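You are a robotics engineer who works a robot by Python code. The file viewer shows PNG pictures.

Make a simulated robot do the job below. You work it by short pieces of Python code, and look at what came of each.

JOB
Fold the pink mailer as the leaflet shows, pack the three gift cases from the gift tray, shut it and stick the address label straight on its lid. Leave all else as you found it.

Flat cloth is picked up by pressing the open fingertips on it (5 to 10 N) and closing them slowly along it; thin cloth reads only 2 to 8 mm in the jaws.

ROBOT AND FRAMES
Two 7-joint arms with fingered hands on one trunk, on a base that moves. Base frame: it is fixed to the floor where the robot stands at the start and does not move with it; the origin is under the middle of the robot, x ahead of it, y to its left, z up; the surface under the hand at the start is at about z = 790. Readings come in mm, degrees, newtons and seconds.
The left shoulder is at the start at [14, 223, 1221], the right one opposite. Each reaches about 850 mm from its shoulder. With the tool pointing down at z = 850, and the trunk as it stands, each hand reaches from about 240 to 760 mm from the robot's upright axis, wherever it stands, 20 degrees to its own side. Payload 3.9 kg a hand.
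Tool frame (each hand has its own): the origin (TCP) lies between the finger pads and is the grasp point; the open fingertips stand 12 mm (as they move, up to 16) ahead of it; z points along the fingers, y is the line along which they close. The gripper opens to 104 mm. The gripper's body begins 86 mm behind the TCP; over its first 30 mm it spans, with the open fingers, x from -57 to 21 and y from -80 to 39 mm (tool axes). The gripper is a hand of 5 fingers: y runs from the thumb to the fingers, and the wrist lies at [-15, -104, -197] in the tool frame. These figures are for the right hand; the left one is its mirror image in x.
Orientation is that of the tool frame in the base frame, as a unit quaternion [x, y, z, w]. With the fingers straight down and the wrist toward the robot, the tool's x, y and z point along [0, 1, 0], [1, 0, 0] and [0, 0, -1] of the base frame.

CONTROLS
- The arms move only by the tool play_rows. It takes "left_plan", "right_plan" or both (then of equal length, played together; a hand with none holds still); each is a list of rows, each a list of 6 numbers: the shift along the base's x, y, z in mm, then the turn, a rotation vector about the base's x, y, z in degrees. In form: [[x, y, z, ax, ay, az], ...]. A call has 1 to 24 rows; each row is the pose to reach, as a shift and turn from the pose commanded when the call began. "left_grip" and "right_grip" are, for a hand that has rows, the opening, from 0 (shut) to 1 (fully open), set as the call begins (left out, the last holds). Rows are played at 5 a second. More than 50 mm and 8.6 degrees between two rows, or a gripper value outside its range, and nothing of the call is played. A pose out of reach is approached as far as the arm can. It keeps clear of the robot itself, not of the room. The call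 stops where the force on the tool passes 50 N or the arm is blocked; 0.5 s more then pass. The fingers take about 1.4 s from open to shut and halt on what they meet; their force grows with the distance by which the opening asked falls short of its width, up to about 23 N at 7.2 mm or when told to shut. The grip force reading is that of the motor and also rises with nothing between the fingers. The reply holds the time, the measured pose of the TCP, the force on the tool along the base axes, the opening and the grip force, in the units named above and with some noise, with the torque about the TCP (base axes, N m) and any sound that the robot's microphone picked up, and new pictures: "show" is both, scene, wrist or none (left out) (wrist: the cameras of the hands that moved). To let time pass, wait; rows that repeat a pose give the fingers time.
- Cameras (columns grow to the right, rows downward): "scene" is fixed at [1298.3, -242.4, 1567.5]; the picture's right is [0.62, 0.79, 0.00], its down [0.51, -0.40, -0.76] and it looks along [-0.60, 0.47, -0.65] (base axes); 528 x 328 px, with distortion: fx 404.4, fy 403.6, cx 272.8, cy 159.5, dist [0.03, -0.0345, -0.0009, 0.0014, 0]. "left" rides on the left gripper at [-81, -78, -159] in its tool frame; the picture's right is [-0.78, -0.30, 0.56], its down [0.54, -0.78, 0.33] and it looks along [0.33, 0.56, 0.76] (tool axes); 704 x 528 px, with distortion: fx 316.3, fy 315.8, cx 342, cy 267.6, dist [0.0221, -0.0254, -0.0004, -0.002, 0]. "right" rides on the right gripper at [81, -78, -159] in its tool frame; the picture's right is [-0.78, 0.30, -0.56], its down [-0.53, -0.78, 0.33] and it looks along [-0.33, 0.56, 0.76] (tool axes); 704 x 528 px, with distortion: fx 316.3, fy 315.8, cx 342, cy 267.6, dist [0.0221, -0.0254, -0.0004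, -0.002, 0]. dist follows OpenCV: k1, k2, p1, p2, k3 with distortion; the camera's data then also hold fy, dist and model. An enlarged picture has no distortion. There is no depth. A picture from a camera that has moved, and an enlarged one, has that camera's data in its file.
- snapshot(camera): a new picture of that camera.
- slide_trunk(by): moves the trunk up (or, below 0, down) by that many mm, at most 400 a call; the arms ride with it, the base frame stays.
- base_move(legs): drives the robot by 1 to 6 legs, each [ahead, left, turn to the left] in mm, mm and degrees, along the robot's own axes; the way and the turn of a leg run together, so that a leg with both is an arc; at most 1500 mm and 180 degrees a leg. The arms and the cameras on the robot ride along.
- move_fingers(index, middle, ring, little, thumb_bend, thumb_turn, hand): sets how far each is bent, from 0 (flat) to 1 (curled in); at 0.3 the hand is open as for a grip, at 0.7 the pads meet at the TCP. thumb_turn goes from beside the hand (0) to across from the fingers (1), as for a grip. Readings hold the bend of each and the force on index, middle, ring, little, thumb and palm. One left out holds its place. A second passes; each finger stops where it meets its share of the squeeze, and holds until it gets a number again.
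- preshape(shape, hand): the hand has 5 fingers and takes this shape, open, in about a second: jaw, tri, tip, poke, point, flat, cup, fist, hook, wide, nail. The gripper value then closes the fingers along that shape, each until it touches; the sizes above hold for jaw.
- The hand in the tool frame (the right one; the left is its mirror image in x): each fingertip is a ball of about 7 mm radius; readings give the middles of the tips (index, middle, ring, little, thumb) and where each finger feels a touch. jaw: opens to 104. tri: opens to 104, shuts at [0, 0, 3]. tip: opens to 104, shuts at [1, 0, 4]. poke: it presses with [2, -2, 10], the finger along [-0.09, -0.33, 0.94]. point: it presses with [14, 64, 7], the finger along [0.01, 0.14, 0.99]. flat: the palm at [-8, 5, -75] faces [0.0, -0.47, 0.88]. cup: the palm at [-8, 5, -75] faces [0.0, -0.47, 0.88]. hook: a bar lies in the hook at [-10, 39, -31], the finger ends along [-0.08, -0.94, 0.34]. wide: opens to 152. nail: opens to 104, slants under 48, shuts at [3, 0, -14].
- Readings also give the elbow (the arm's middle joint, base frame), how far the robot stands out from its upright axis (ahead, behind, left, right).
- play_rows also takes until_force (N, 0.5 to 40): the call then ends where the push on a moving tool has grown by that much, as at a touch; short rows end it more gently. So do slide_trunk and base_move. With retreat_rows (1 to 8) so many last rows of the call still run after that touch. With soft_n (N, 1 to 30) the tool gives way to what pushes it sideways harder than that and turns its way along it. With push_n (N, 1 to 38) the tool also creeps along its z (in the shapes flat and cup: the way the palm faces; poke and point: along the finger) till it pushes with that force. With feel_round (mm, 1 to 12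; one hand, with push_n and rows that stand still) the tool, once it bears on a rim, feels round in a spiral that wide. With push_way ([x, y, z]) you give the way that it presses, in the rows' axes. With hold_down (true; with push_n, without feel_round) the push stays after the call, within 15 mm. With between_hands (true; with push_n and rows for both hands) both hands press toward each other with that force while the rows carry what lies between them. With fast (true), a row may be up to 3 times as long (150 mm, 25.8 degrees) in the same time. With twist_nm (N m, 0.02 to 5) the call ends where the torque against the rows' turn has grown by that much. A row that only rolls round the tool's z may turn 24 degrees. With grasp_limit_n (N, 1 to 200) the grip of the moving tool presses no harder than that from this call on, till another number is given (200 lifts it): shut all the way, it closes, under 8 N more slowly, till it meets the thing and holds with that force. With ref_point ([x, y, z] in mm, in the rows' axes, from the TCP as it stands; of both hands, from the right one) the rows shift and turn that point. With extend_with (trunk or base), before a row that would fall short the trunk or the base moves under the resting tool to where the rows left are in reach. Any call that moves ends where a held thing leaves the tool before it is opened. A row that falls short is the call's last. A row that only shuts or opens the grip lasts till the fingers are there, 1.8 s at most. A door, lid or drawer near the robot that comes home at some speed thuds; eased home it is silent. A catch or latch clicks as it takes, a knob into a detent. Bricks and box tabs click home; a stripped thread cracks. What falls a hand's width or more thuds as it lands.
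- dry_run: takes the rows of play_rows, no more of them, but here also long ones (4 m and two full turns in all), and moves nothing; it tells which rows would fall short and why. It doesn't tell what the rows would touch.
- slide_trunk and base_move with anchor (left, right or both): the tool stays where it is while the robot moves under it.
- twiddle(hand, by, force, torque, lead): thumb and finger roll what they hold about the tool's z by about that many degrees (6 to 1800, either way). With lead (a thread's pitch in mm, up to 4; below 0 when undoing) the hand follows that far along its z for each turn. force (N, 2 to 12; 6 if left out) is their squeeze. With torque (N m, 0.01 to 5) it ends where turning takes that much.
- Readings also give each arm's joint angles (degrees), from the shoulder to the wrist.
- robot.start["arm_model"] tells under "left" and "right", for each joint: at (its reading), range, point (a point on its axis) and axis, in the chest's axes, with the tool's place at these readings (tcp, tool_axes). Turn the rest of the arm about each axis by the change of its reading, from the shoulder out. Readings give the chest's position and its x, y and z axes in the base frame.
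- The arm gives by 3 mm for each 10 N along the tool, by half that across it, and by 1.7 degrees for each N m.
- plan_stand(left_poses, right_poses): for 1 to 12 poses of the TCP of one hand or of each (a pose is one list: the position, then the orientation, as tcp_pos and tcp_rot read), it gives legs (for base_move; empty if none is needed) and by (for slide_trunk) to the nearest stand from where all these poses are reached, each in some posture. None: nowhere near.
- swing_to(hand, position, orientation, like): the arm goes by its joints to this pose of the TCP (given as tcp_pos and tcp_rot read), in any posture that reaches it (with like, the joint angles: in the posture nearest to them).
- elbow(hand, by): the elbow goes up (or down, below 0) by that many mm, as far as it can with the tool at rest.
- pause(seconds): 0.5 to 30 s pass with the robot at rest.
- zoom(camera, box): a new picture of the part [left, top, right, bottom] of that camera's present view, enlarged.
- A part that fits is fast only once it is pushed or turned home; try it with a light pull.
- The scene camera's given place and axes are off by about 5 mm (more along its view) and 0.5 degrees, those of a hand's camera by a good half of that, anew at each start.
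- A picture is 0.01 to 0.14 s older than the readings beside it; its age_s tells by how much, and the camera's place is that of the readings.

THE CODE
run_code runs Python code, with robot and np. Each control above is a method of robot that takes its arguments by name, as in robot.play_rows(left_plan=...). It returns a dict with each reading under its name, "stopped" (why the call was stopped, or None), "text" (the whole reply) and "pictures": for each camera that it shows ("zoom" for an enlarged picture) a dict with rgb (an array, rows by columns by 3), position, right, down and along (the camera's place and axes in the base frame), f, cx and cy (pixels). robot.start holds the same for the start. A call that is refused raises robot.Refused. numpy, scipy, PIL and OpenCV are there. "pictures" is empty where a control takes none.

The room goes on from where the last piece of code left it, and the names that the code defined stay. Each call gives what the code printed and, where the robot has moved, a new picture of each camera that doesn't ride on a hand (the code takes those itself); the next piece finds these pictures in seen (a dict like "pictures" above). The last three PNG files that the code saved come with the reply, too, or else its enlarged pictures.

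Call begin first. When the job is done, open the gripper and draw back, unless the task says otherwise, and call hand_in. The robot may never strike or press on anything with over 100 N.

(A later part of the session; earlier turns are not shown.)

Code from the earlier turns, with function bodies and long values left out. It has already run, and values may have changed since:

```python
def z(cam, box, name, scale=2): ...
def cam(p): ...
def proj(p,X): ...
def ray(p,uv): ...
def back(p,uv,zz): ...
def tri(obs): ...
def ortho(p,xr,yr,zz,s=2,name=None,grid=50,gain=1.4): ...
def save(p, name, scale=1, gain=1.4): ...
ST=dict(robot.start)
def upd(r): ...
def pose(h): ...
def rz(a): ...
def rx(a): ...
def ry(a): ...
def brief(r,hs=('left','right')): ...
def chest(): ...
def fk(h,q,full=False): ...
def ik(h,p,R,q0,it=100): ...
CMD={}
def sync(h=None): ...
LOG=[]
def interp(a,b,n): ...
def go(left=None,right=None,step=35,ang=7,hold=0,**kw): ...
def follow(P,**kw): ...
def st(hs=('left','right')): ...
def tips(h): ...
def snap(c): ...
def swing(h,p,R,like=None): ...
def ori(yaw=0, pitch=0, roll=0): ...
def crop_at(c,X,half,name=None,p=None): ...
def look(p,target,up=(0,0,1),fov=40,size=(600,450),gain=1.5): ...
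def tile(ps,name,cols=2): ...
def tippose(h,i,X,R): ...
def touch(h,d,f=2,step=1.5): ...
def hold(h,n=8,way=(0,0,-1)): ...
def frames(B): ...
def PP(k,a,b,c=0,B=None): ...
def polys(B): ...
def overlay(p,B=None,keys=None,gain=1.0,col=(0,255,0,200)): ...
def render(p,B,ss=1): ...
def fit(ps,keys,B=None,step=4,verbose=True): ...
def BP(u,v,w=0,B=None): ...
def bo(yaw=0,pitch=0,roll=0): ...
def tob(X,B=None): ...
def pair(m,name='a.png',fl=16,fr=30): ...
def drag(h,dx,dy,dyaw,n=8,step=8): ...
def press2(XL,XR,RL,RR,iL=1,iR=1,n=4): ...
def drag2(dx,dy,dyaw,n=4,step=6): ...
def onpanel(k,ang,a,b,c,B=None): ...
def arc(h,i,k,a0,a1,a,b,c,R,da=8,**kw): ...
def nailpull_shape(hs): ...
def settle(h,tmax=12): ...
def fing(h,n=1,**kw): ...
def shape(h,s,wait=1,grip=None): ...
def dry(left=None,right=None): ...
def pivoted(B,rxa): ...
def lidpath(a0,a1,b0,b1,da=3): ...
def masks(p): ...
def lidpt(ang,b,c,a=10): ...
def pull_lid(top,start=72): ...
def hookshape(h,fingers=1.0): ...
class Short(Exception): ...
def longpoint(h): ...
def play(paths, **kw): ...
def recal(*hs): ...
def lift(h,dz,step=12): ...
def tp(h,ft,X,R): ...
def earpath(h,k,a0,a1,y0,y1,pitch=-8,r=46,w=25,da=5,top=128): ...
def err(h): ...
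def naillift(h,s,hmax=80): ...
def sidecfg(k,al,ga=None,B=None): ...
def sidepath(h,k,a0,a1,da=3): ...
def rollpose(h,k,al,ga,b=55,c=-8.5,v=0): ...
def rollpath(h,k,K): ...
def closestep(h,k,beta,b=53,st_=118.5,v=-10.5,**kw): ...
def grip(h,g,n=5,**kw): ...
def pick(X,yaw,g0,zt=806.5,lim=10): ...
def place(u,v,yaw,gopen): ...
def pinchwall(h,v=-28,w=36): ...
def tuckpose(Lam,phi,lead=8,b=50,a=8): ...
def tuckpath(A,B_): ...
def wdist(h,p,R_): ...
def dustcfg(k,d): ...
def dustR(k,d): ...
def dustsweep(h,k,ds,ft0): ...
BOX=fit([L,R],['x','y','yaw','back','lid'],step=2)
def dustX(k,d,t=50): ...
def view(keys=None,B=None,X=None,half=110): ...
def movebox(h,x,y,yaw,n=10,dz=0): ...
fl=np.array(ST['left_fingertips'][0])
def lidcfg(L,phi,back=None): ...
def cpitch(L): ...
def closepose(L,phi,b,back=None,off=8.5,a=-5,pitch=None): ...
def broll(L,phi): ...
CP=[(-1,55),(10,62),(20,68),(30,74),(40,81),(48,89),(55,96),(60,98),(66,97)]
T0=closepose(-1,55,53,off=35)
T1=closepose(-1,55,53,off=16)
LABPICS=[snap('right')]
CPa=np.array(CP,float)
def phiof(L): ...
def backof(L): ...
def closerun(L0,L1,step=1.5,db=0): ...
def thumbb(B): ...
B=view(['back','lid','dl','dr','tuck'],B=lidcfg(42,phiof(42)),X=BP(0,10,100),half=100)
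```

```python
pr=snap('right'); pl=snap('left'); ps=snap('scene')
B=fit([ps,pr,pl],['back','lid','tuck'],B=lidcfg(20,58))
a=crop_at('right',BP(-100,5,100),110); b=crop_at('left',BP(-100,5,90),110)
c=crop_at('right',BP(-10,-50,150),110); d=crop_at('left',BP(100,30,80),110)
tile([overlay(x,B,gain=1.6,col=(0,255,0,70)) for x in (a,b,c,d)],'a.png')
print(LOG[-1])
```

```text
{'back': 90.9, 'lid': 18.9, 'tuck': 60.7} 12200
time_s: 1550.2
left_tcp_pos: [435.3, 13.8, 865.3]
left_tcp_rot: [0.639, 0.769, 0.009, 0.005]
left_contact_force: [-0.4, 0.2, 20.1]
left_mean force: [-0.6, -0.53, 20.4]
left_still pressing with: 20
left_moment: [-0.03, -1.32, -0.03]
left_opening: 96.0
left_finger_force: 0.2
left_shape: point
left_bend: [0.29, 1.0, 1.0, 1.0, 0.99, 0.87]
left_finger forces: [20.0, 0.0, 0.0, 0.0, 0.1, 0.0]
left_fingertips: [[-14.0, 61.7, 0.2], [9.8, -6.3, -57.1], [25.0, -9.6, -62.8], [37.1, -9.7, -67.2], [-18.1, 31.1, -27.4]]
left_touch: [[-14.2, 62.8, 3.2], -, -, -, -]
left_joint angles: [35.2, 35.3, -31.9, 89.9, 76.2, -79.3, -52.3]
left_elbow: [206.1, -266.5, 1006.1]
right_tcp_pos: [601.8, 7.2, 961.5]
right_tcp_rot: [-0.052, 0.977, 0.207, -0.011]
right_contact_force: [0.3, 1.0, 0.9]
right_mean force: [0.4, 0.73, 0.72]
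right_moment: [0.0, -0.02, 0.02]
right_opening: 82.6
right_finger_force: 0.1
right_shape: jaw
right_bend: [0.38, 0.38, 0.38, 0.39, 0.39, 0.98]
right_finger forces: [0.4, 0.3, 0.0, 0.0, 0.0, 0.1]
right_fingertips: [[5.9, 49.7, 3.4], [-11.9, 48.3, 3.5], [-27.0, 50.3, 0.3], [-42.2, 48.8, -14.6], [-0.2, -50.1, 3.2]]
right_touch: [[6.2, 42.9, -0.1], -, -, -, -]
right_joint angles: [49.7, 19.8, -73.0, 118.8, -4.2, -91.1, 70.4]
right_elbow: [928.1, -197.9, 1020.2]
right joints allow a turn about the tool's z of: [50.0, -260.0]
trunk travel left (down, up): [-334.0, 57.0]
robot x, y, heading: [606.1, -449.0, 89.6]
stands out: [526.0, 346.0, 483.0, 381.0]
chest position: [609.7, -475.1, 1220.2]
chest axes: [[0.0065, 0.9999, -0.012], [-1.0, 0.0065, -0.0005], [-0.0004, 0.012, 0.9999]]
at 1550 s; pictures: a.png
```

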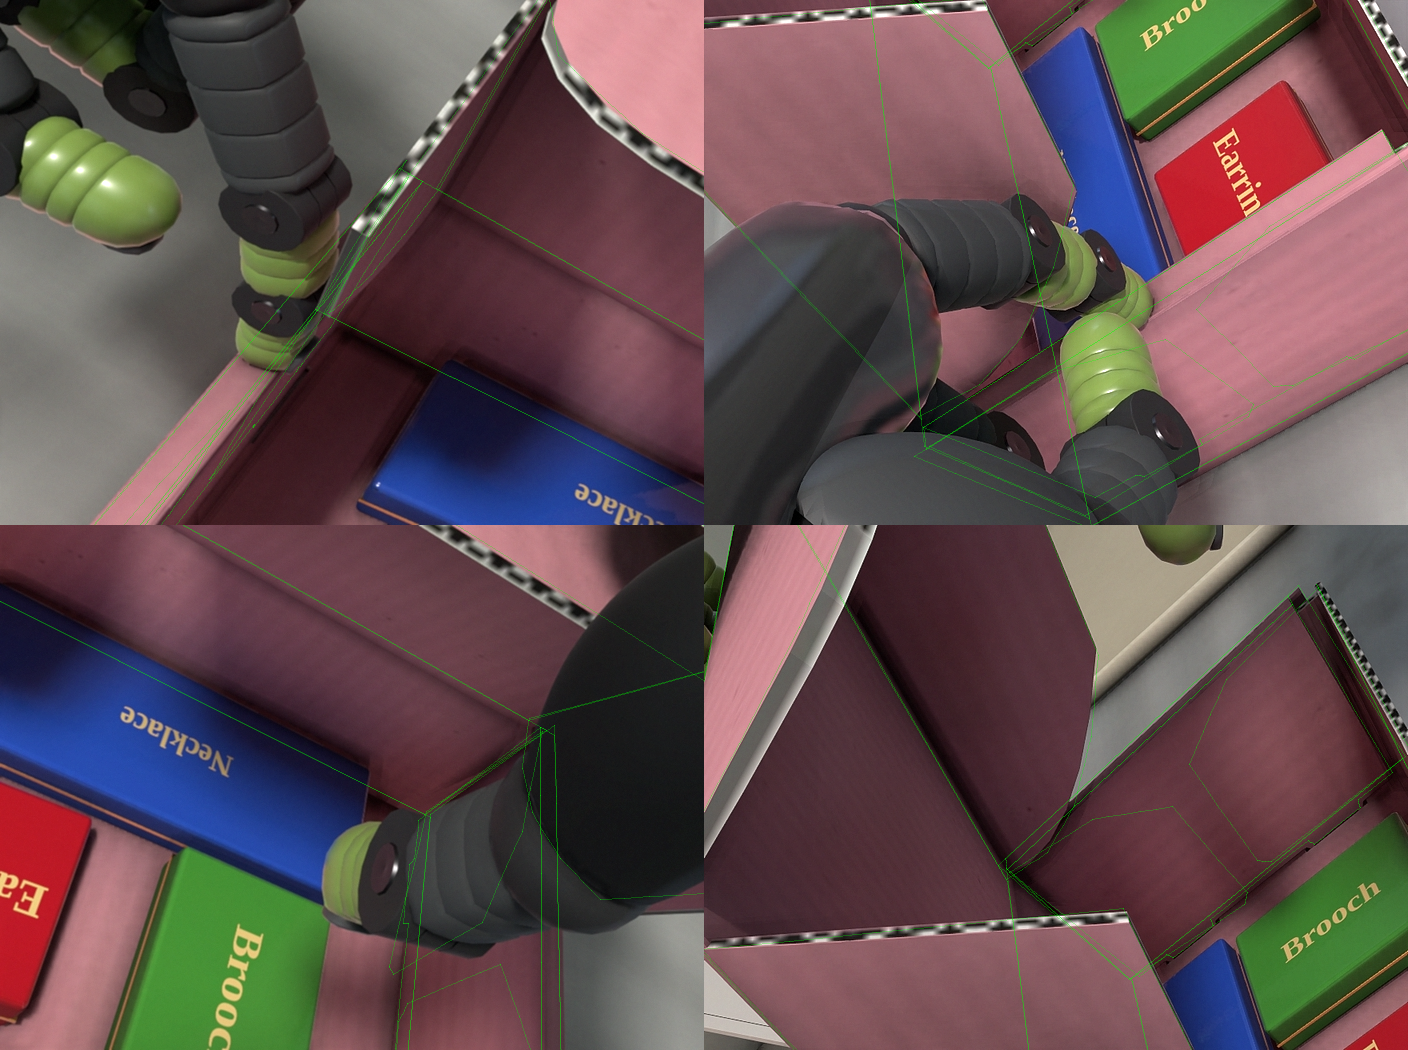

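```python
p,R=CMD['right']; V=BP(0,1,0)-BP(0,0,0)
go(right=(p+V*18+[0,0,22],R),step=5)
go(right=(p+V*30+[0,0,60],R),step=8)
go(right=(p+V*30+[0,0,130],R),step=15,hold=1)
print(tob(tips('right')),ST['right_finger forces'])
go(right=(BP(70,20,300),bo(0,12)),hold=1); recal('right')
lift('left',22,step=4)
RL=bo(-20,-6,-30)
Ta=tp('left',fl,BP(-140,-8,112),bo(-60,-4,-10)); Tb=tp('left',fl,BP(-125,-3,100),RL); Tc=tp('left',fl,BP(-106.5,-2,86),RL)
print(dry(left=[Ta,Tb,Tc]),wdist('left',*Tc))
B=view(['x','y','yaw','back','lid','dl','dr','tuck'],B=lidcfg(3,57),X=BP(0,10,100),half=100)
```

```text
[[-10.7  60.4 316.8]
 [  7.1  59.1 316.1]
 [ 22.2  59.7 319.8]
 [ 37.4  52.2 332.8]
 [ -4.6 -30.9 276.5]] [0.0, 0.1, 0.0, 0.1, 0.0, 0.1]
every row is in reach
left fingertips at the last pose, as now bent (base frame): [[499.0, 9.0, 878.0], [436.0, -42.0, 922.0], [419.0, -41.0, 920.0], [407.0, -39.0, 917.0], [482.0, -16.0, 906.0]]
None 373.4157020083669
{'x': 599.0, 'y': 23.0, 'yaw': 4.0, 'back': 91.3, 'lid': 10.3, 'dl': 89.8, 'dr': 92.5, 'tuck': 59.3} 10322
at 1564 s; pictures: scene, a.png, b.png
```

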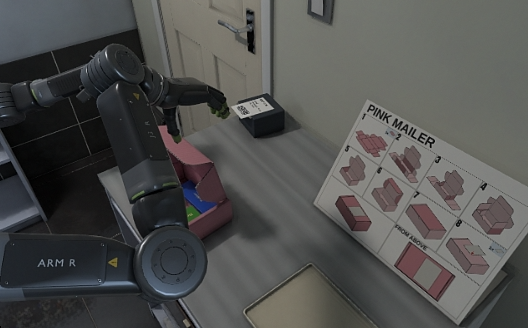

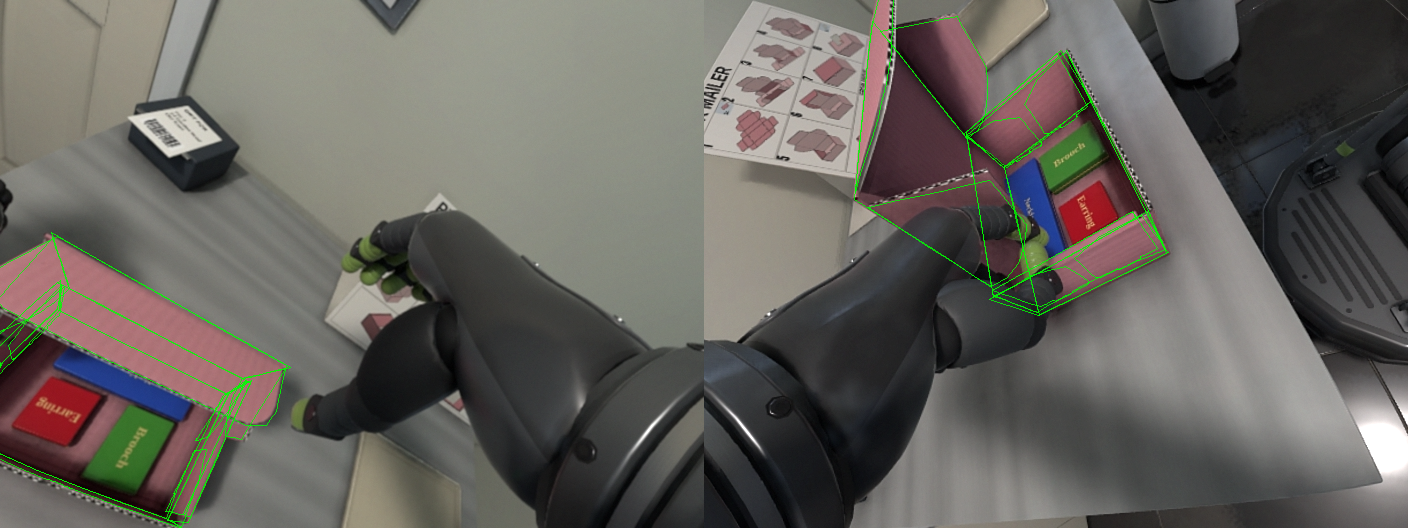

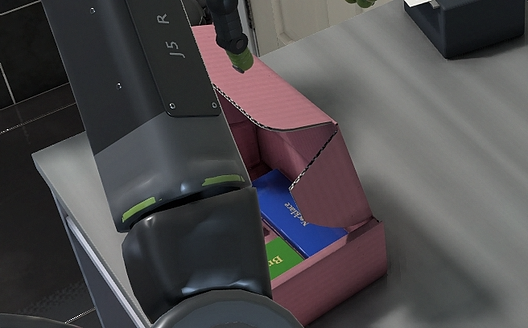

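```python
BOX.update(x=600,y=23,yaw=4.3,back=91,lid=10.3,tuck=59)
RL=bo(-20,-6,-30)
Ta=tp('left',fl,BP(-140,-8,112),bo(-70,-4,-10)); Tb=tp('left',fl,BP(-130,-3,100),RL)
go(left=Ta,step=12); go(left=Tb,hold=1); recal('left')
go(left=tp('left',fl,BP(-108,-2,88),RL),step=8,hold=2)
B=view(['x','y','yaw','back','lid','dl','dr','tuck'],X=BP(0,10,100),half=100)
print(tob(tips('left'))[0])
a=crop_at('left',BP(-105,0,70),110); d=crop_at('right',BP(-105,0,70),90)
tile([overlay(x,B,gain=1.5,col=(0,255,0,110)) for x in (a,d)],'b.png')
```

```text
{'x': 596.7, 'y': 22.4, 'yaw': 4.4, 'back': 91.4, 'lid': 10.4, 'dl': 94.0, 'dr': 87.8, 'tuck': 63.2} 9324
[-106.2   -2.3   89.2]
at 1571 s; pictures: scene, a.png, b.png
```

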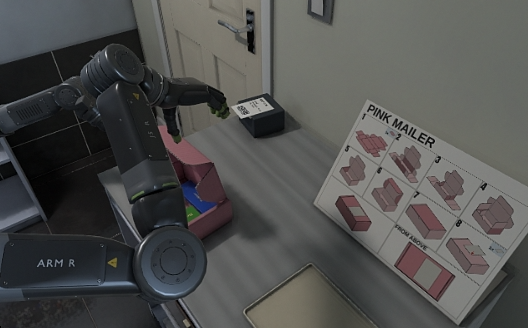

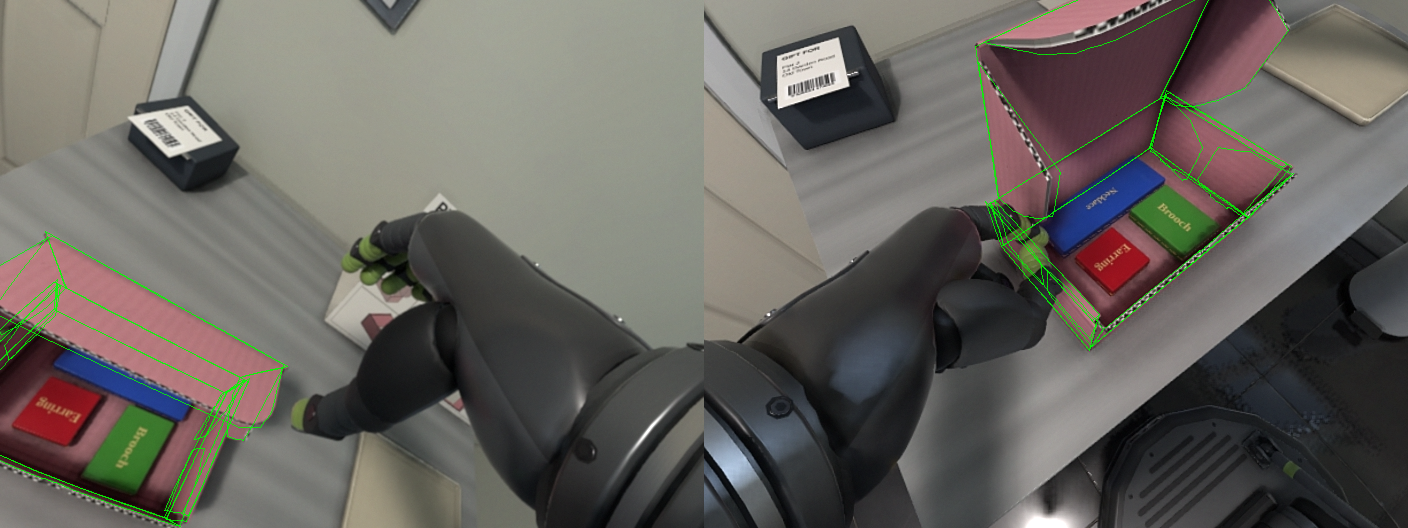

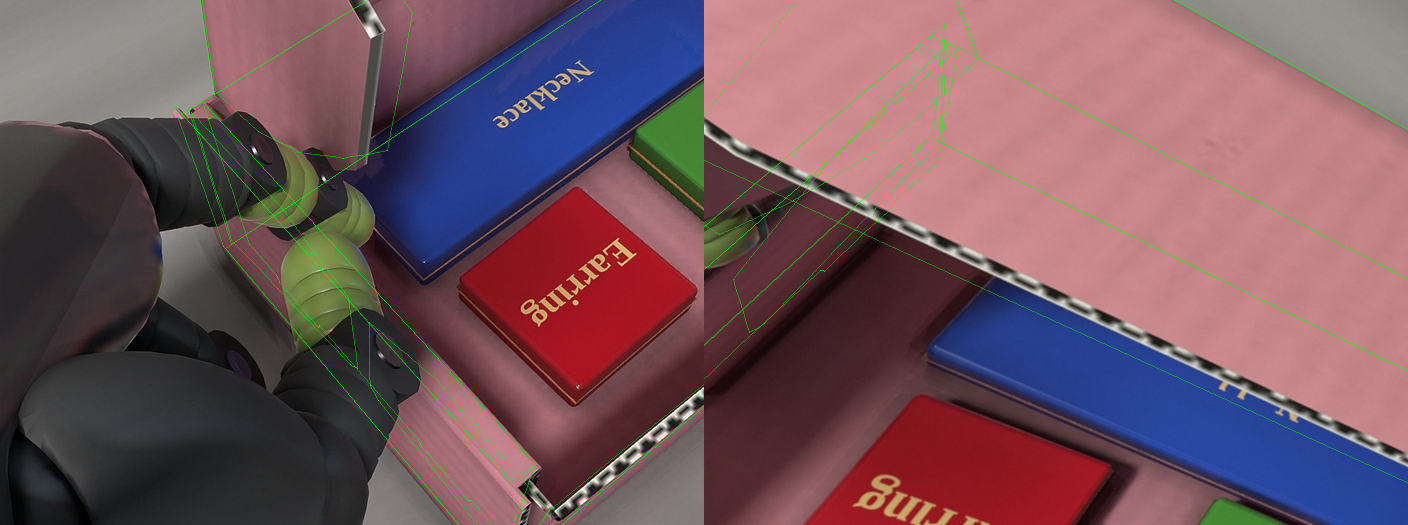

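```python
LABPICS.append(snap('left')); LABPICS.append(snap('right'))
BOX.update(x=597.5,y=22.6,yaw=4.4,back=91.2,lid=10.3,tuck=59,dl=89,dr=91)
for uv in [(541,467),(519,484),(420,346),(395,352),(215,95),(183,106)]:
    print(uv,tob(back(a,uv,BOX['z']+71.5)))
print(tob(tips('left'))[0])
go(left=tp('left',fl,BP(-108,-2,83),RL),step=3,hold=2); print(tob(tips('left'))[0],ST['left_finger forces'])
a=crop_at('left',BP(-105,0,70),100)
I=overlay(a,BOX,keys=['pl','dl'],gain=1.5,col=(0,255,0,110)); I.resize((1408,1056)).save('a.png')
```

```text
(541, 467) [[-102.5  -65.9   71.5]]
(519, 484) [[-108.6  -65.8   71.5]]
(420, 346) [[-104.3  -27.8   71.5]]
(395, 352) [[-109.6  -25.4   71.5]]
(215, 95) [[-99.5  63.2  71.5]]
(183, 106) [[-108.    65.6   71.5]]
[-103.7   -1.9   89.2]
[-106.1   -1.6   84.1] [0.0, 0.0, 0.0, 0.1, 0.0, 0.0]
at 1572 s; pictures: scene, a.png
```

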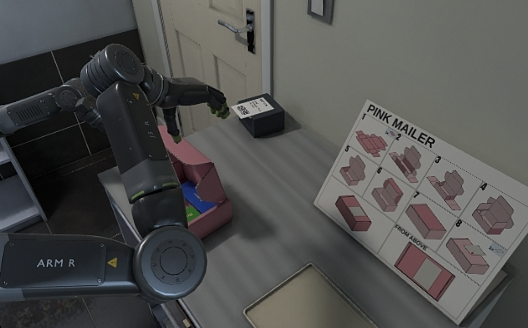

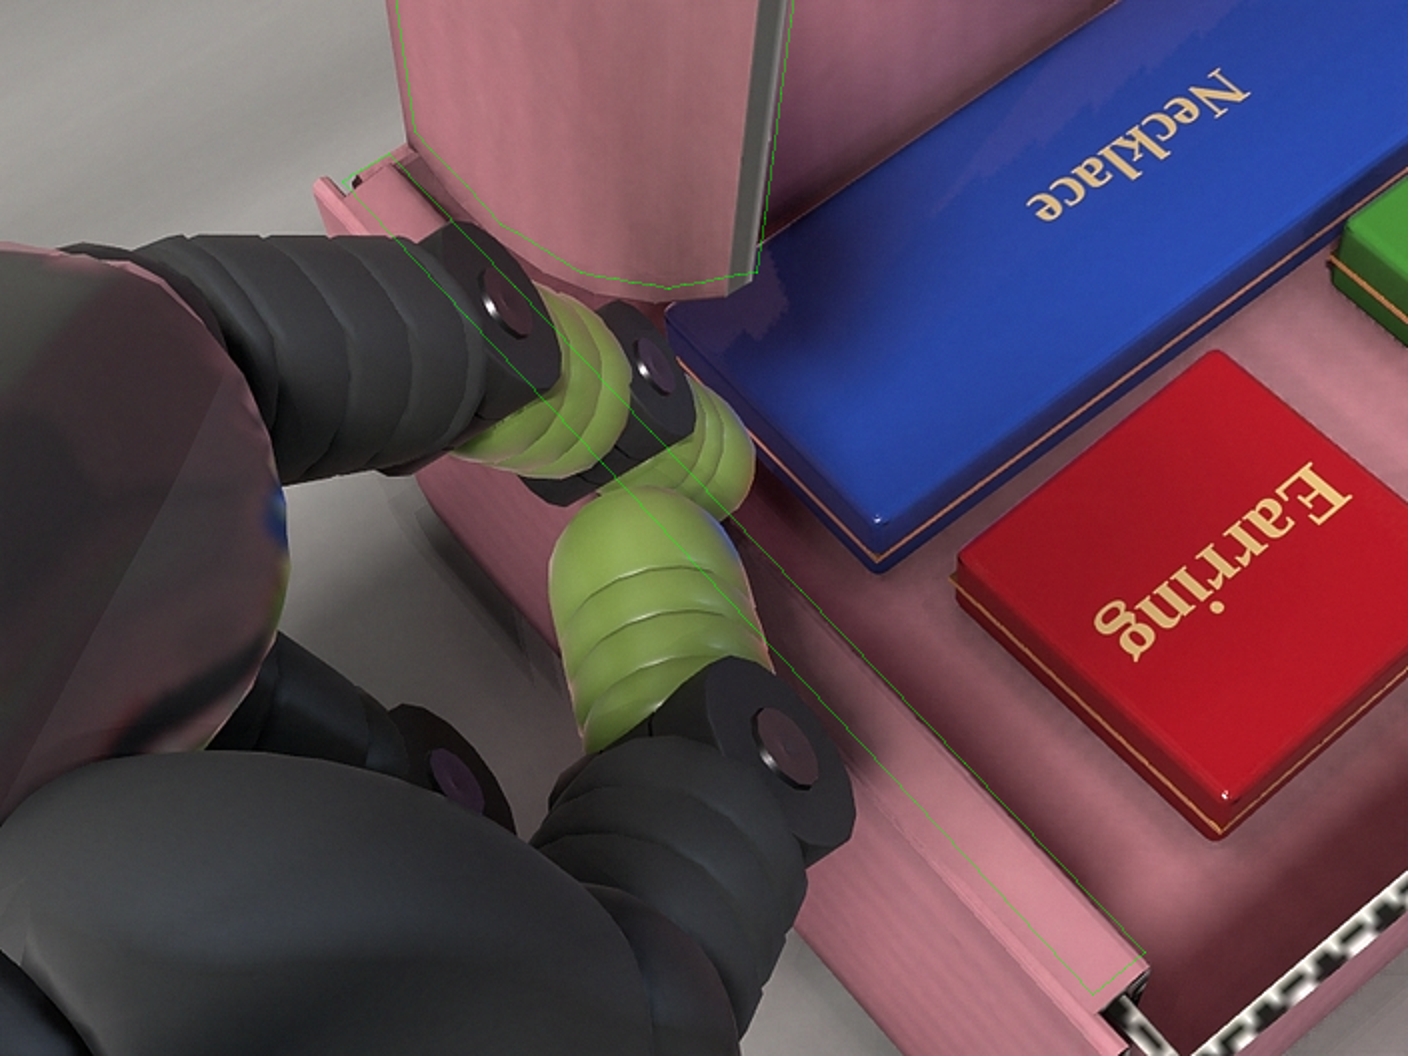

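```python
go(left=tp('left',fl,BP(-108.8,-2,82),RL),step=3,hold=2)
touch('left',[0,0,-10],f=3,step=1); print(tob(tips('left'))[0],ST['left_contact_force'])
r=play({'left':[CMD['left']]*10},push_n=24,push_way=[0,0,-1],hold_down=True); print(tob(tips('left'))[0],ST['left_contact_force'],ST['left_finger forces'],ST['left_fingertips'][0])
grip('right',0.5,6); settle('right'); print(ST['right_fingertips'])
fth=np.array(ST['right_fingertips'][4]); ffi=np.array(ST['right_fingertips'][:2]).mean(0)
from scipy.optimize import brentq
def fgap(L,phi,b,pitch,back=None):
    T=closepose(L,phi,b,back=back,pitch=pitch); fi=T[0]+T[1].apply(ffi); o,e1,e2,n=frames(lidcfg(L,phi,back))['lid']
    return (fi-o)@e2, -(fi-o)@n-8.5
CP=[(11,59),(20,66),(30,73),(40,81),(48,90),(55,99),(60,102),(66,101)]
for L,phi in CP:
    b=47-7*np.radians(L+phi-70)*0.7; c=lidcfg(L,phi,89)
    pg=brentq(lambda q:fgap(L,phi,b,q,89)[1]-3,-70,70)
    print(L,phi,round(b,1),'pitch',round(pg),'s',round(fgap(L,phi,b,pg,89)[0]),'E',tob(PP('tuck',0,65,0,c)))
for pit in (0,-8,-15): print(pit,dry(right=[closepose(25,70,45,pitch=pit)]))
B=view(['x','y','yaw','back','lid','dl','dr','tuck'],X=BP(0,10,100),half=100)
```

```text
[-106.9   -1.2   79. ] [-0.2, -1.2, 3.0]
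[-105.9   -0.5   75.5] [-3.5, -9.0, 23.5] [24.2, 0.1, 0.1, 0.0, 0.0, 0.0] [-15.0, 62.2, 1.3]
[[6.2, 32.5, 4.0], [-11.3, 33.3, 2.8], [-27.5, 32.5, 0.0], [-42.0, 36.0, -13.2], [-0.2, -34.3, 2.9]]
Traceback (most recent call last):
  File "code151", line 13, in <module>
    pg=brentq(lambda q:fgap(L,phi,b,q,89)[1]-3,-70,70)
ValueError: f(a) and f(b) must have different signs
at 1581 s; pictures: scene
```

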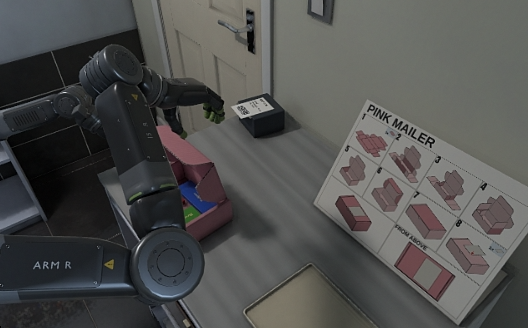

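```python
def relax(h,n,tgt=(0,0),it=3,k=0.35):
    for i in range(it):
        upd(robot.pause(seconds=0.5)); F=np.array(ST[h+'_contact_force']); e=F[:2]-np.array(tgt)
        if np.linalg.norm(e)<1.5: break
        d=np.r_[np.clip(e*k,-3,3),0]; sync(h); p,R=CMD[h]
        play({h:[(p+d/2,R)]+[(p+d,R)]*4},push_n=n,push_way=[0,0,-1],hold_down=True)
        print(d,tob(tips(h))[0],ST[h+'_contact_force'],ST[h+'_fingertips'][0])
relax('left',24)
for L,phi in CP:
    b=47-7*np.radians(L+phi-70)*0.7; c=lidcfg(L,phi,89)
    pg=brentq(lambda q:fgap(L,phi,b,q,89)[1]-3,L-90,L+10)
    print(L,phi,round(b,1),'pitch',round(pg),'s',round(fgap(L,phi,b,pg,89)[0]),'E',tob(PP('tuck',0,65,0,c)))
for pit in (0,-8,-15): print(pit,dry(right=[closepose(25,70,45,pitch=pit)]))
B=view(['x','y','yaw','back','lid','dl','dr','tuck'],X=BP(0,10,100),half=100)
```

```text
[-0.5 -2.7  0. ] [-106.1   -2.5   75.6] [0.4, -6.9, 24.0] [-13.9, 63.5, 0.5]
[-0.1 -1.9  0. ] [-105.1   -0.2   76.1] [0.1, -4.0, 24.1] [-13.8, 64.8, -1.3]
[ 0.5 -0.9  0. ] [-105.4   -1.2   75.1] [-0.1, 0.0, 23.9] [-14.3, 64.0, 0.1]
11 59 47.0 pitch -34 s 115 E [  0.  -17.6 219.8]
20 66 45.6 pitch -22 s 112 E [  0.  -41.1 196.6]
30 73 44.2 pitch -10 s 109 E [ -0.  -60.3 167.8]
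40 81 42.6 pitch 2 s 104 E [ -0.  -71.4 135.9]
48 90 41.2 pitch 10 s 98 E [ -0.  -72.3 108.3]
55 99 39.8 pitch 16 s 91 E [ -0.  -67.3  85.7]
60 102 39.1 pitch 21 s 88 E [ -0.  -65.   72.7]
66 101 38.7 pitch 26 s 88 E [  0.  -65.8  58.9]
every row is in reach
right fingertips at the last pose, as now bent (base frame): [[584.0, 54.0, 983.0], [601.0, 56.0, 983.0], [617.0, 57.0, 987.0], [632.0, 61.0, 1001.0], [595.0, -12.0, 985.0]]
0 None
every row is in reach
right fingertips at the last pose, as now bent (base frame): [[584.0, 54.0, 974.0], [601.0, 55.0, 974.0], [617.0, 57.0, 978.0], [631.0, 63.0, 991.0], [595.0, -12.0, 985.0]]
-8 None
every row is in reach
right fingertips at the last pose, as now bent (base frame): [[584.0, 52.0, 966.0], [601.0, 53.0, 966.0], [617.0, 55.0, 970.0], [631.0, 63.0, 982.0], [595.0, -12.0, 984.0]]
-15 None
{'x': 597.1, 'y': 22.4, 'yaw': 4.3, 'back': 91.4, 'lid': 10.7, 'dl': 90.6, 'dr': 91.0, 'tuck': 60.8} 7488
at 1586 s; pictures: scene, a.png, b.png
```

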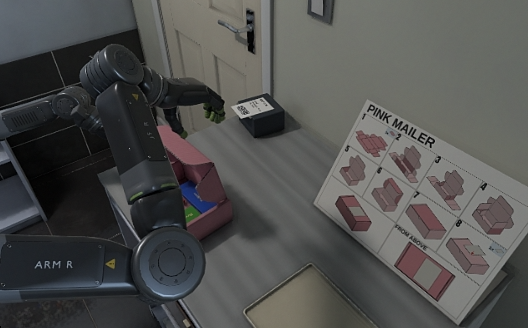

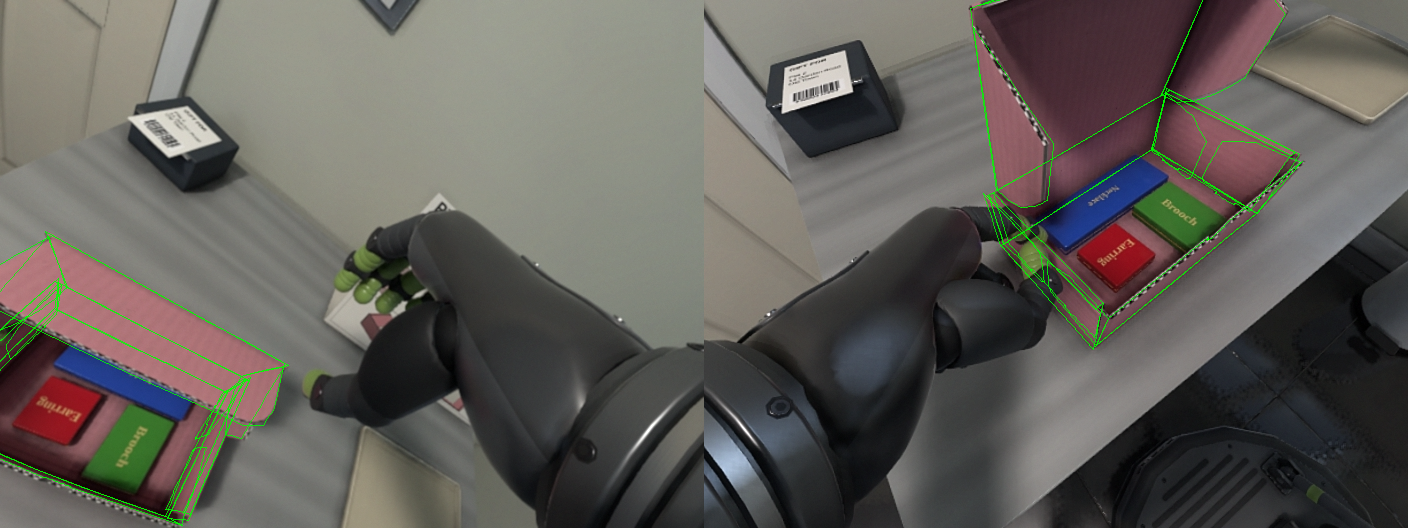

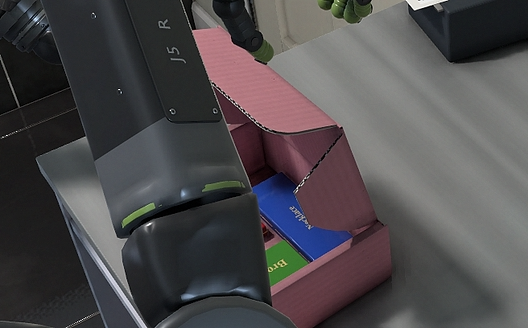

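```python
BOX.update(x=597.3,y=22.5,yaw=4.35,back=91.3,lid=10.5,tuck=60,dl=90,dr=91)
CP=[(11.8,60),(20,66),(30,73),(40,81),(48,89),(55,98),(60,101),(66,100)]; CPa=np.array(CP,float)
def cpitch(L): return float(np.interp(L,[11,22,30,40,48,55,60,66],[-8,-8,-6,3,11,17,22,27]))
def broll(L,phi): return 47-7*np.radians((L+phi-cpitch(L))-80)
def backof(L): return 91
def closepose(L,phi,b,back=None,off=8.5,a=0,pitch=None):
    X=PP('tuck',a,b,-off,lidcfg(L,phi,back)); return tp('right',fth,X,bo(0,cpitch(L) if pitch is None else pitch))
go(right=closepose(11.8,60,47,off=40),hold=1); recal('right')
go(right=closepose(11.8,60,47,off=9),step=5,hold=1)
print(tob(tips('right'))[[0,1,4]],ST['right_finger forces'])
closerun(11.8,22); closerun(22,30)
def view2(B0,keys=('back','lid','tuck')):
    ps=snap('scene'); pr=snap('right'); pl=snap('left')
    B=fit([ps,pr,pl],list(keys),B=B0,step=3)
    tile([overlay(pr,B,gain=1.4),overlay(pl,B,gain=1.4)],'a.png'); 
    a=crop_at('left',BP(-80,-20,85),130); q=crop_at('scene',BP(0,0,90),80)
    tile([overlay(a,B,keys=['none'],gain=1.5),overlay(q,B,keys=['none'],gain=1.5)],'b.png'); thumbb(B); return B
B=view2(lidcfg(30,73))
```

```text
[[ -5.2  62.9 209.6]
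 [ 12.3  63.9 210.7]
 [  1.4  -3.1 220. ]] [0.0, 0.1, 0.0, 0.0, 0.5, 0.0]
thumb [  0.4 -28.4 200.1] [0.1, 0.0, 0.0, 0.0, 0.8, 0.1] [0.4, 0.3, -0.2] left [-105.4    0.6   76. ] [0.3, 2.3, 23.5]
thumb [  0.3 -43.1 181.6] [0.0, 0.0, 0.0, 0.0, 1.7, 0.0] [-0.6, 0.8, 2.2] left [-104.3   -0.1   76.4] [0.9, 2.7, 24.5]
{'back': 92.1, 'lid': 24.4, 'tuck': 74.7} 12707
b 49.4 off 5.1 E [  0.  -57.4 173.6] Lam 26.5
at 1596 s; pictures: scene, a.png, b.png
```

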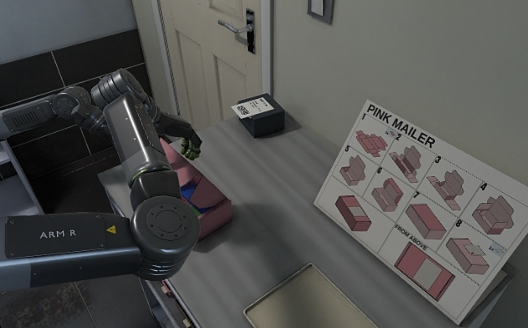

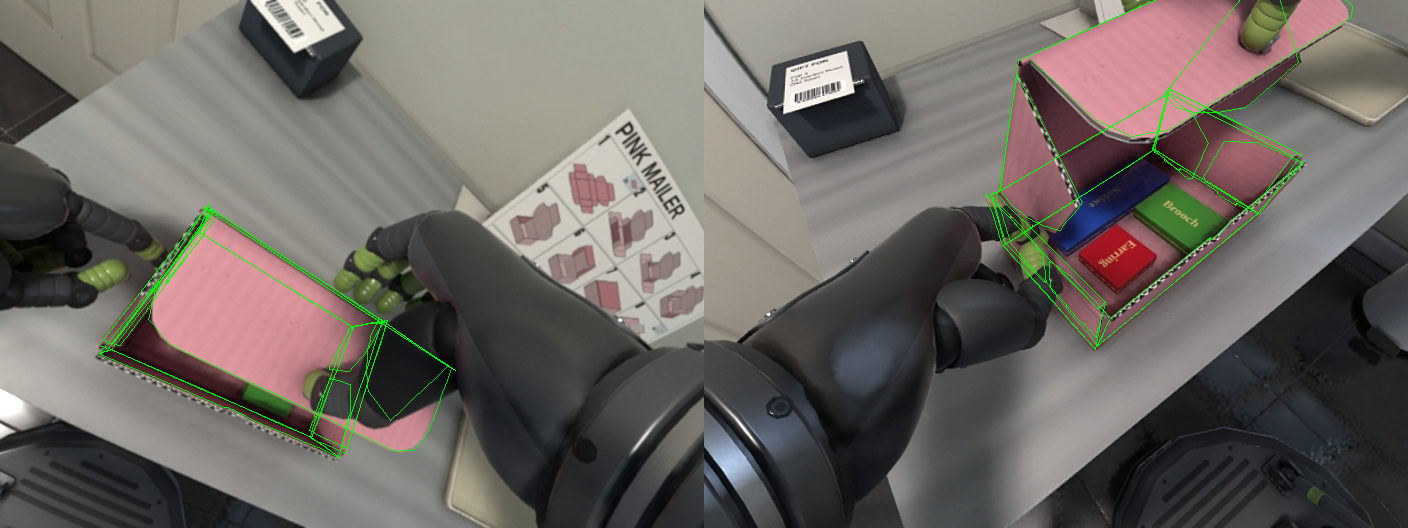

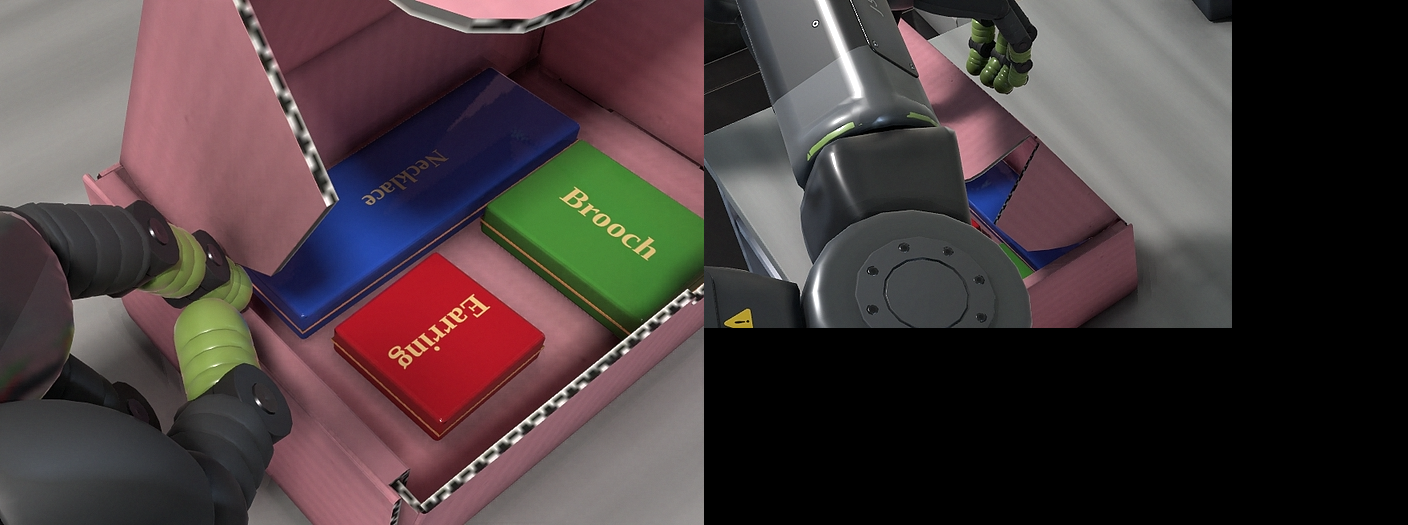

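```python
closerun(30,34); closerun(34,38); closerun(38,42)
B=view2(lidcfg(40,83))
print(ST['right_touch'])
```

```text
thumb [  1.8 -49.4 171.8] [1.9, 1.8, 0.2, 0.0, 2.1, 0.0] [-0.1, 2.9, 5.4] left [-104.2   -0.    76.2] [1.5, 1.3, 25.0]
thumb [ -0.2 -47.2 167.1] [6.2, 4.8, 1.8, 0.1, 2.4, 0.0] [-2.4, 7.6, 12.8] left [-104.    -0.3   76. ] [1.6, 2.9, 23.8]
thumb [ -0.9 -47.4 158.8] [7.4, 6.7, 1.9, 2.5, 2.5, 0.0] [-0.4, 11.5, 19.5] left [-104.    -1.7   75.6] [1.1, 0.7, 23.7]
{'back': 92.6, 'lid': 24.8, 'tuck': 96.9} 12735
b 57.2 off 7.1 E [ -0.  -49.8 148.6] Lam 27.39999999999999
[[6.0, 34.4, 5.5], [-10.8, 34.6, 4.6], [-27.8, 34.7, 1.3], [-41.8, 28.6, -11.3], [-3.5, -28.5, 10.0]]
at 1600 s; pictures: scene, a.png, b.png
```

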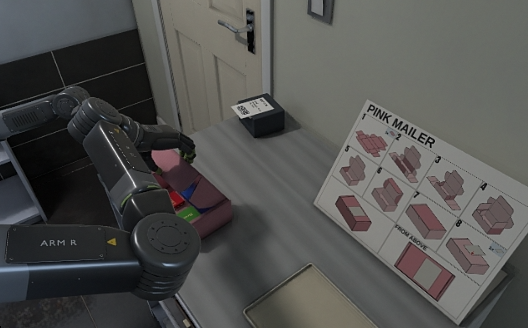

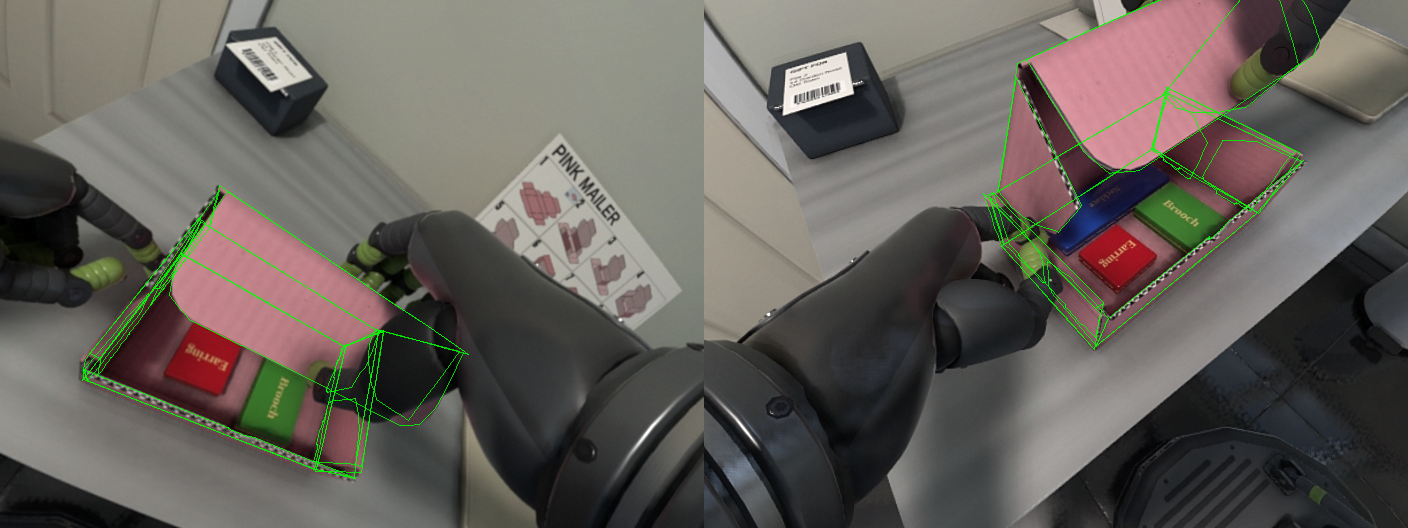

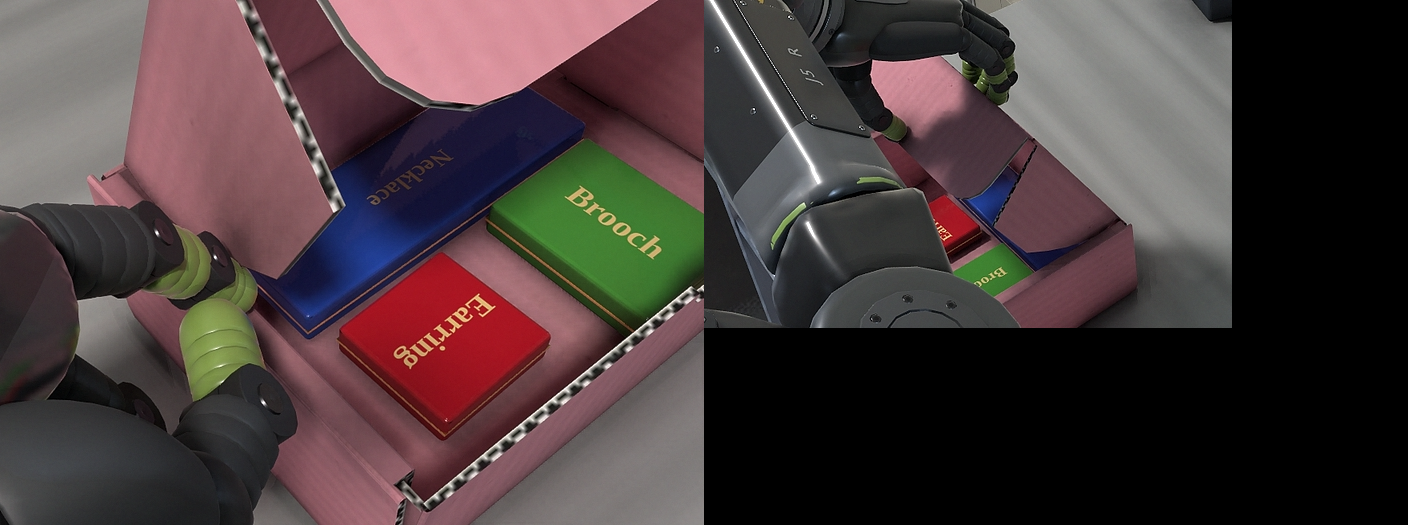

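```python
a=crop_at('left',BP(-100,20,75),55); b=crop_at('left',BP(100,25,75),55); c=crop_at('right',BP(-100,15,75),60); d=crop_at('scene',BP(100,30,75),44)
for x,n in zip((a,b,c,d),'abcd'): pass
ims=[overlay(x,B,keys=['none'],gain=g) for x,g in ((a,1.6),(b,2.2),(c,1.8),(d,1.8))]; ims[3]=ims[3].resize((704,437))
tile(ims,'a.png')
print(ST['left_touch'],ST['left_finger forces'])
P=[closepose(L,phiof(L),broll(L,phiof(L)),back=91) for L in np.arange(41,31,-1.5)]
follow({'right':P+[P[-1]]*2}); print(ST['right_finger forces'],ST['right_contact_force'])
```

```text
[[-13.6, 68.8, 2.5], None, None, None, None] [89.9, 0.0, 0.0, 0.1, 0.1, 0.1]
[0.4, 0.1, 0.1, 0.0, 1.7, 0.0] [0.1, -1.4, 1.6]
at 1602 s; pictures: scene, a.png
```

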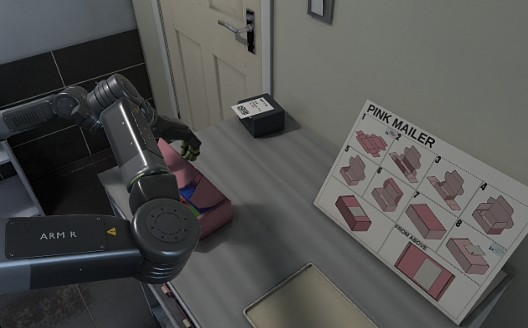

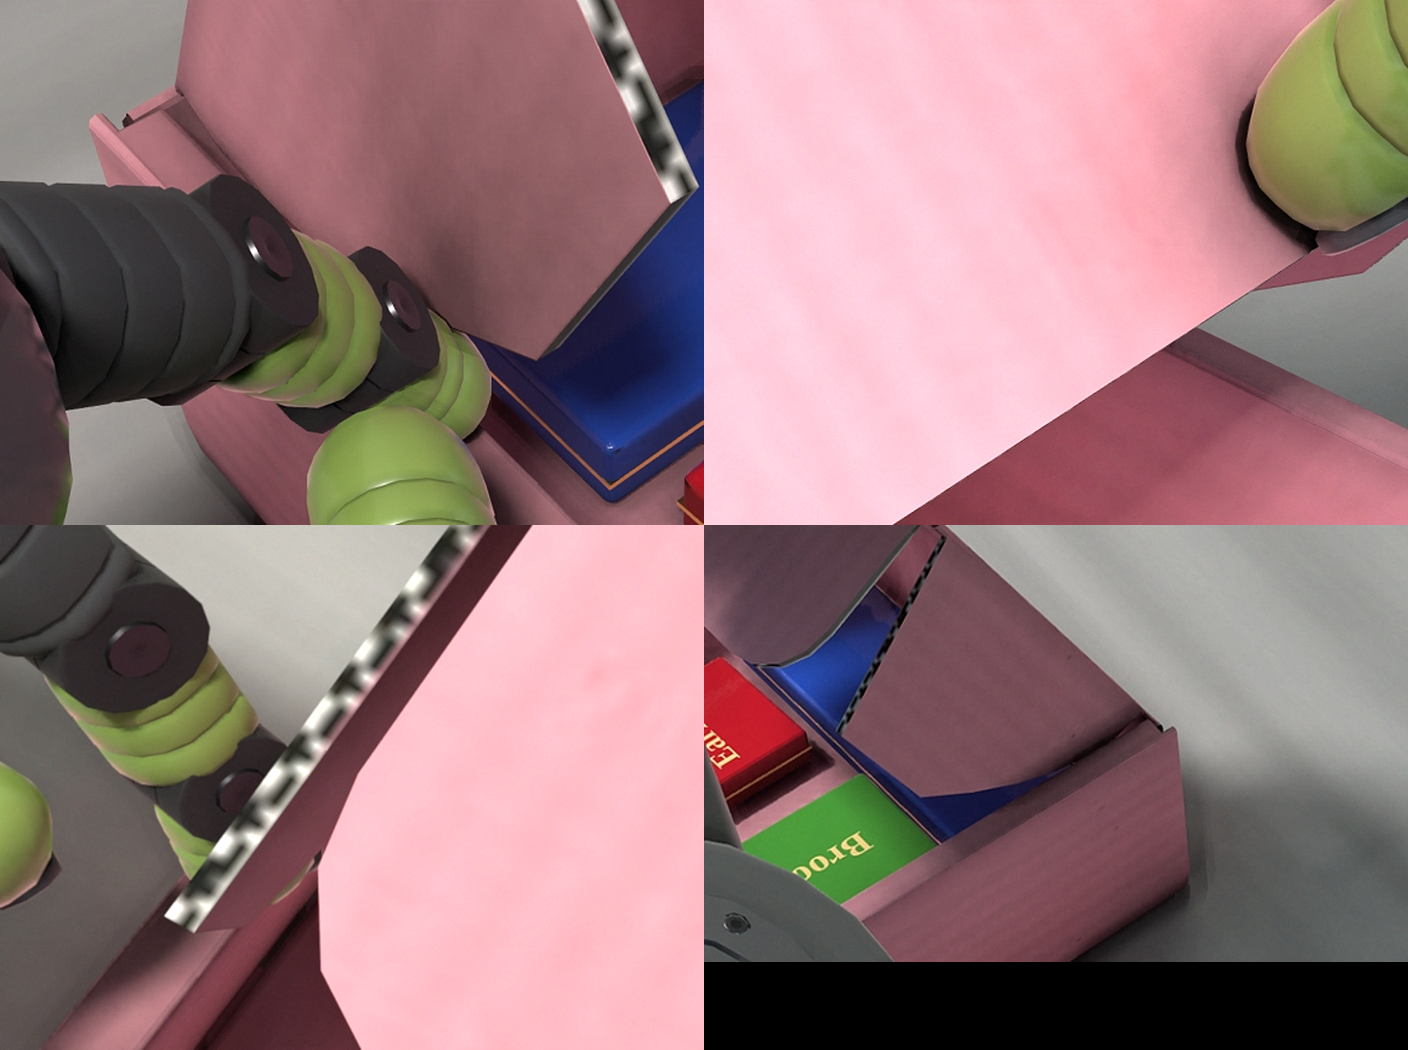

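```python
print(ST['left_finger forces'],ST['left_contact_force'])
P=[closepose(L,phiof(L),broll(L,phiof(L)),back=91) for L in np.arange(31,24,-1.5)]
follow({'right':P+[P[-1]]*2}); print(ST['right_finger forces'],ST['right_contact_force'],ST['left_finger forces'],ST['left_contact_force'])
relax('left',10)
sync('left'); p,R=CMD['left']; U=BP(1,0,0)-BP(0,0,0); V=BP(0,1,0)-BP(0,0,0)
r=play({'left':[(p,R)]*6},push_n=2,push_way=[0,0,-1]); print(tob(tips('left'))[0],ST['left_contact_force'])
p,R=CMD['left']; play({'left':[(p+[0,0,2],R),(p+[0,0,4],R),(p+[0,0,7]-U*3-V*2,R),(p+[0,0,10]-U*10-V*4,R),(p+[0,0,14]-U*20-V*4,R),(p+[0,0,14]-U*20-V*4,R)]})
recal('left'); print(tob(tips('left'))[0],ST['left_finger forces'])
B=view2(lidcfg(23,70),('x','y','yaw','back','lid','tuck','dl'))
```

```text
[24.3, 0.1, 0.0, 0.1, 0.0, 0.0] [2.9, 2.7, 22.6]
STOP stopped in row 6 (right hand): the held thing left the tool; the commanded pose is now the measured one
[0.0, 0.1, 0.0, 0.0, 1.3, 0.1] [0.4, -1.4, 1.4] [24.1, 0.1, 0.0, 0.1, 0.0, 0.0] [1.8, 2.7, 24.1]
[0.4 1.4 0. ] [-106.8   -1.3   76.3] [2.1, 3.3, 14.3] [-11.9, 60.3, 0.8]
[0.3 1.4 0. ] [-108.5   -4.9   75. ] [-1.8, -2.3, 10.8] [-13.0, 60.0, 0.4]
[-0.5 -0.7  0. ] [-104.9   -2.    77.1] [-0.5, -3.0, 9.5] [-16.0, 64.1, -1.2]
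[-108.3   -2.    76.4] [0.7, 0.3, 2.4]
[-126.5   -7.8   88.6] [0.1, 0.1, 0.0, 0.0, 0.1, 0.1]
{'x': 596.3, 'y': 21.6, 'yaw': 4.0, 'back': 90.5, 'lid': 22.0, 'tuck': 75.0, 'dl': 92.4} 12215
b 51.1 off 3.6 E [ -1.4 -48.7 181.5] Lam 22.5
at 1615 s; pictures: scene, a.png, b.png
```

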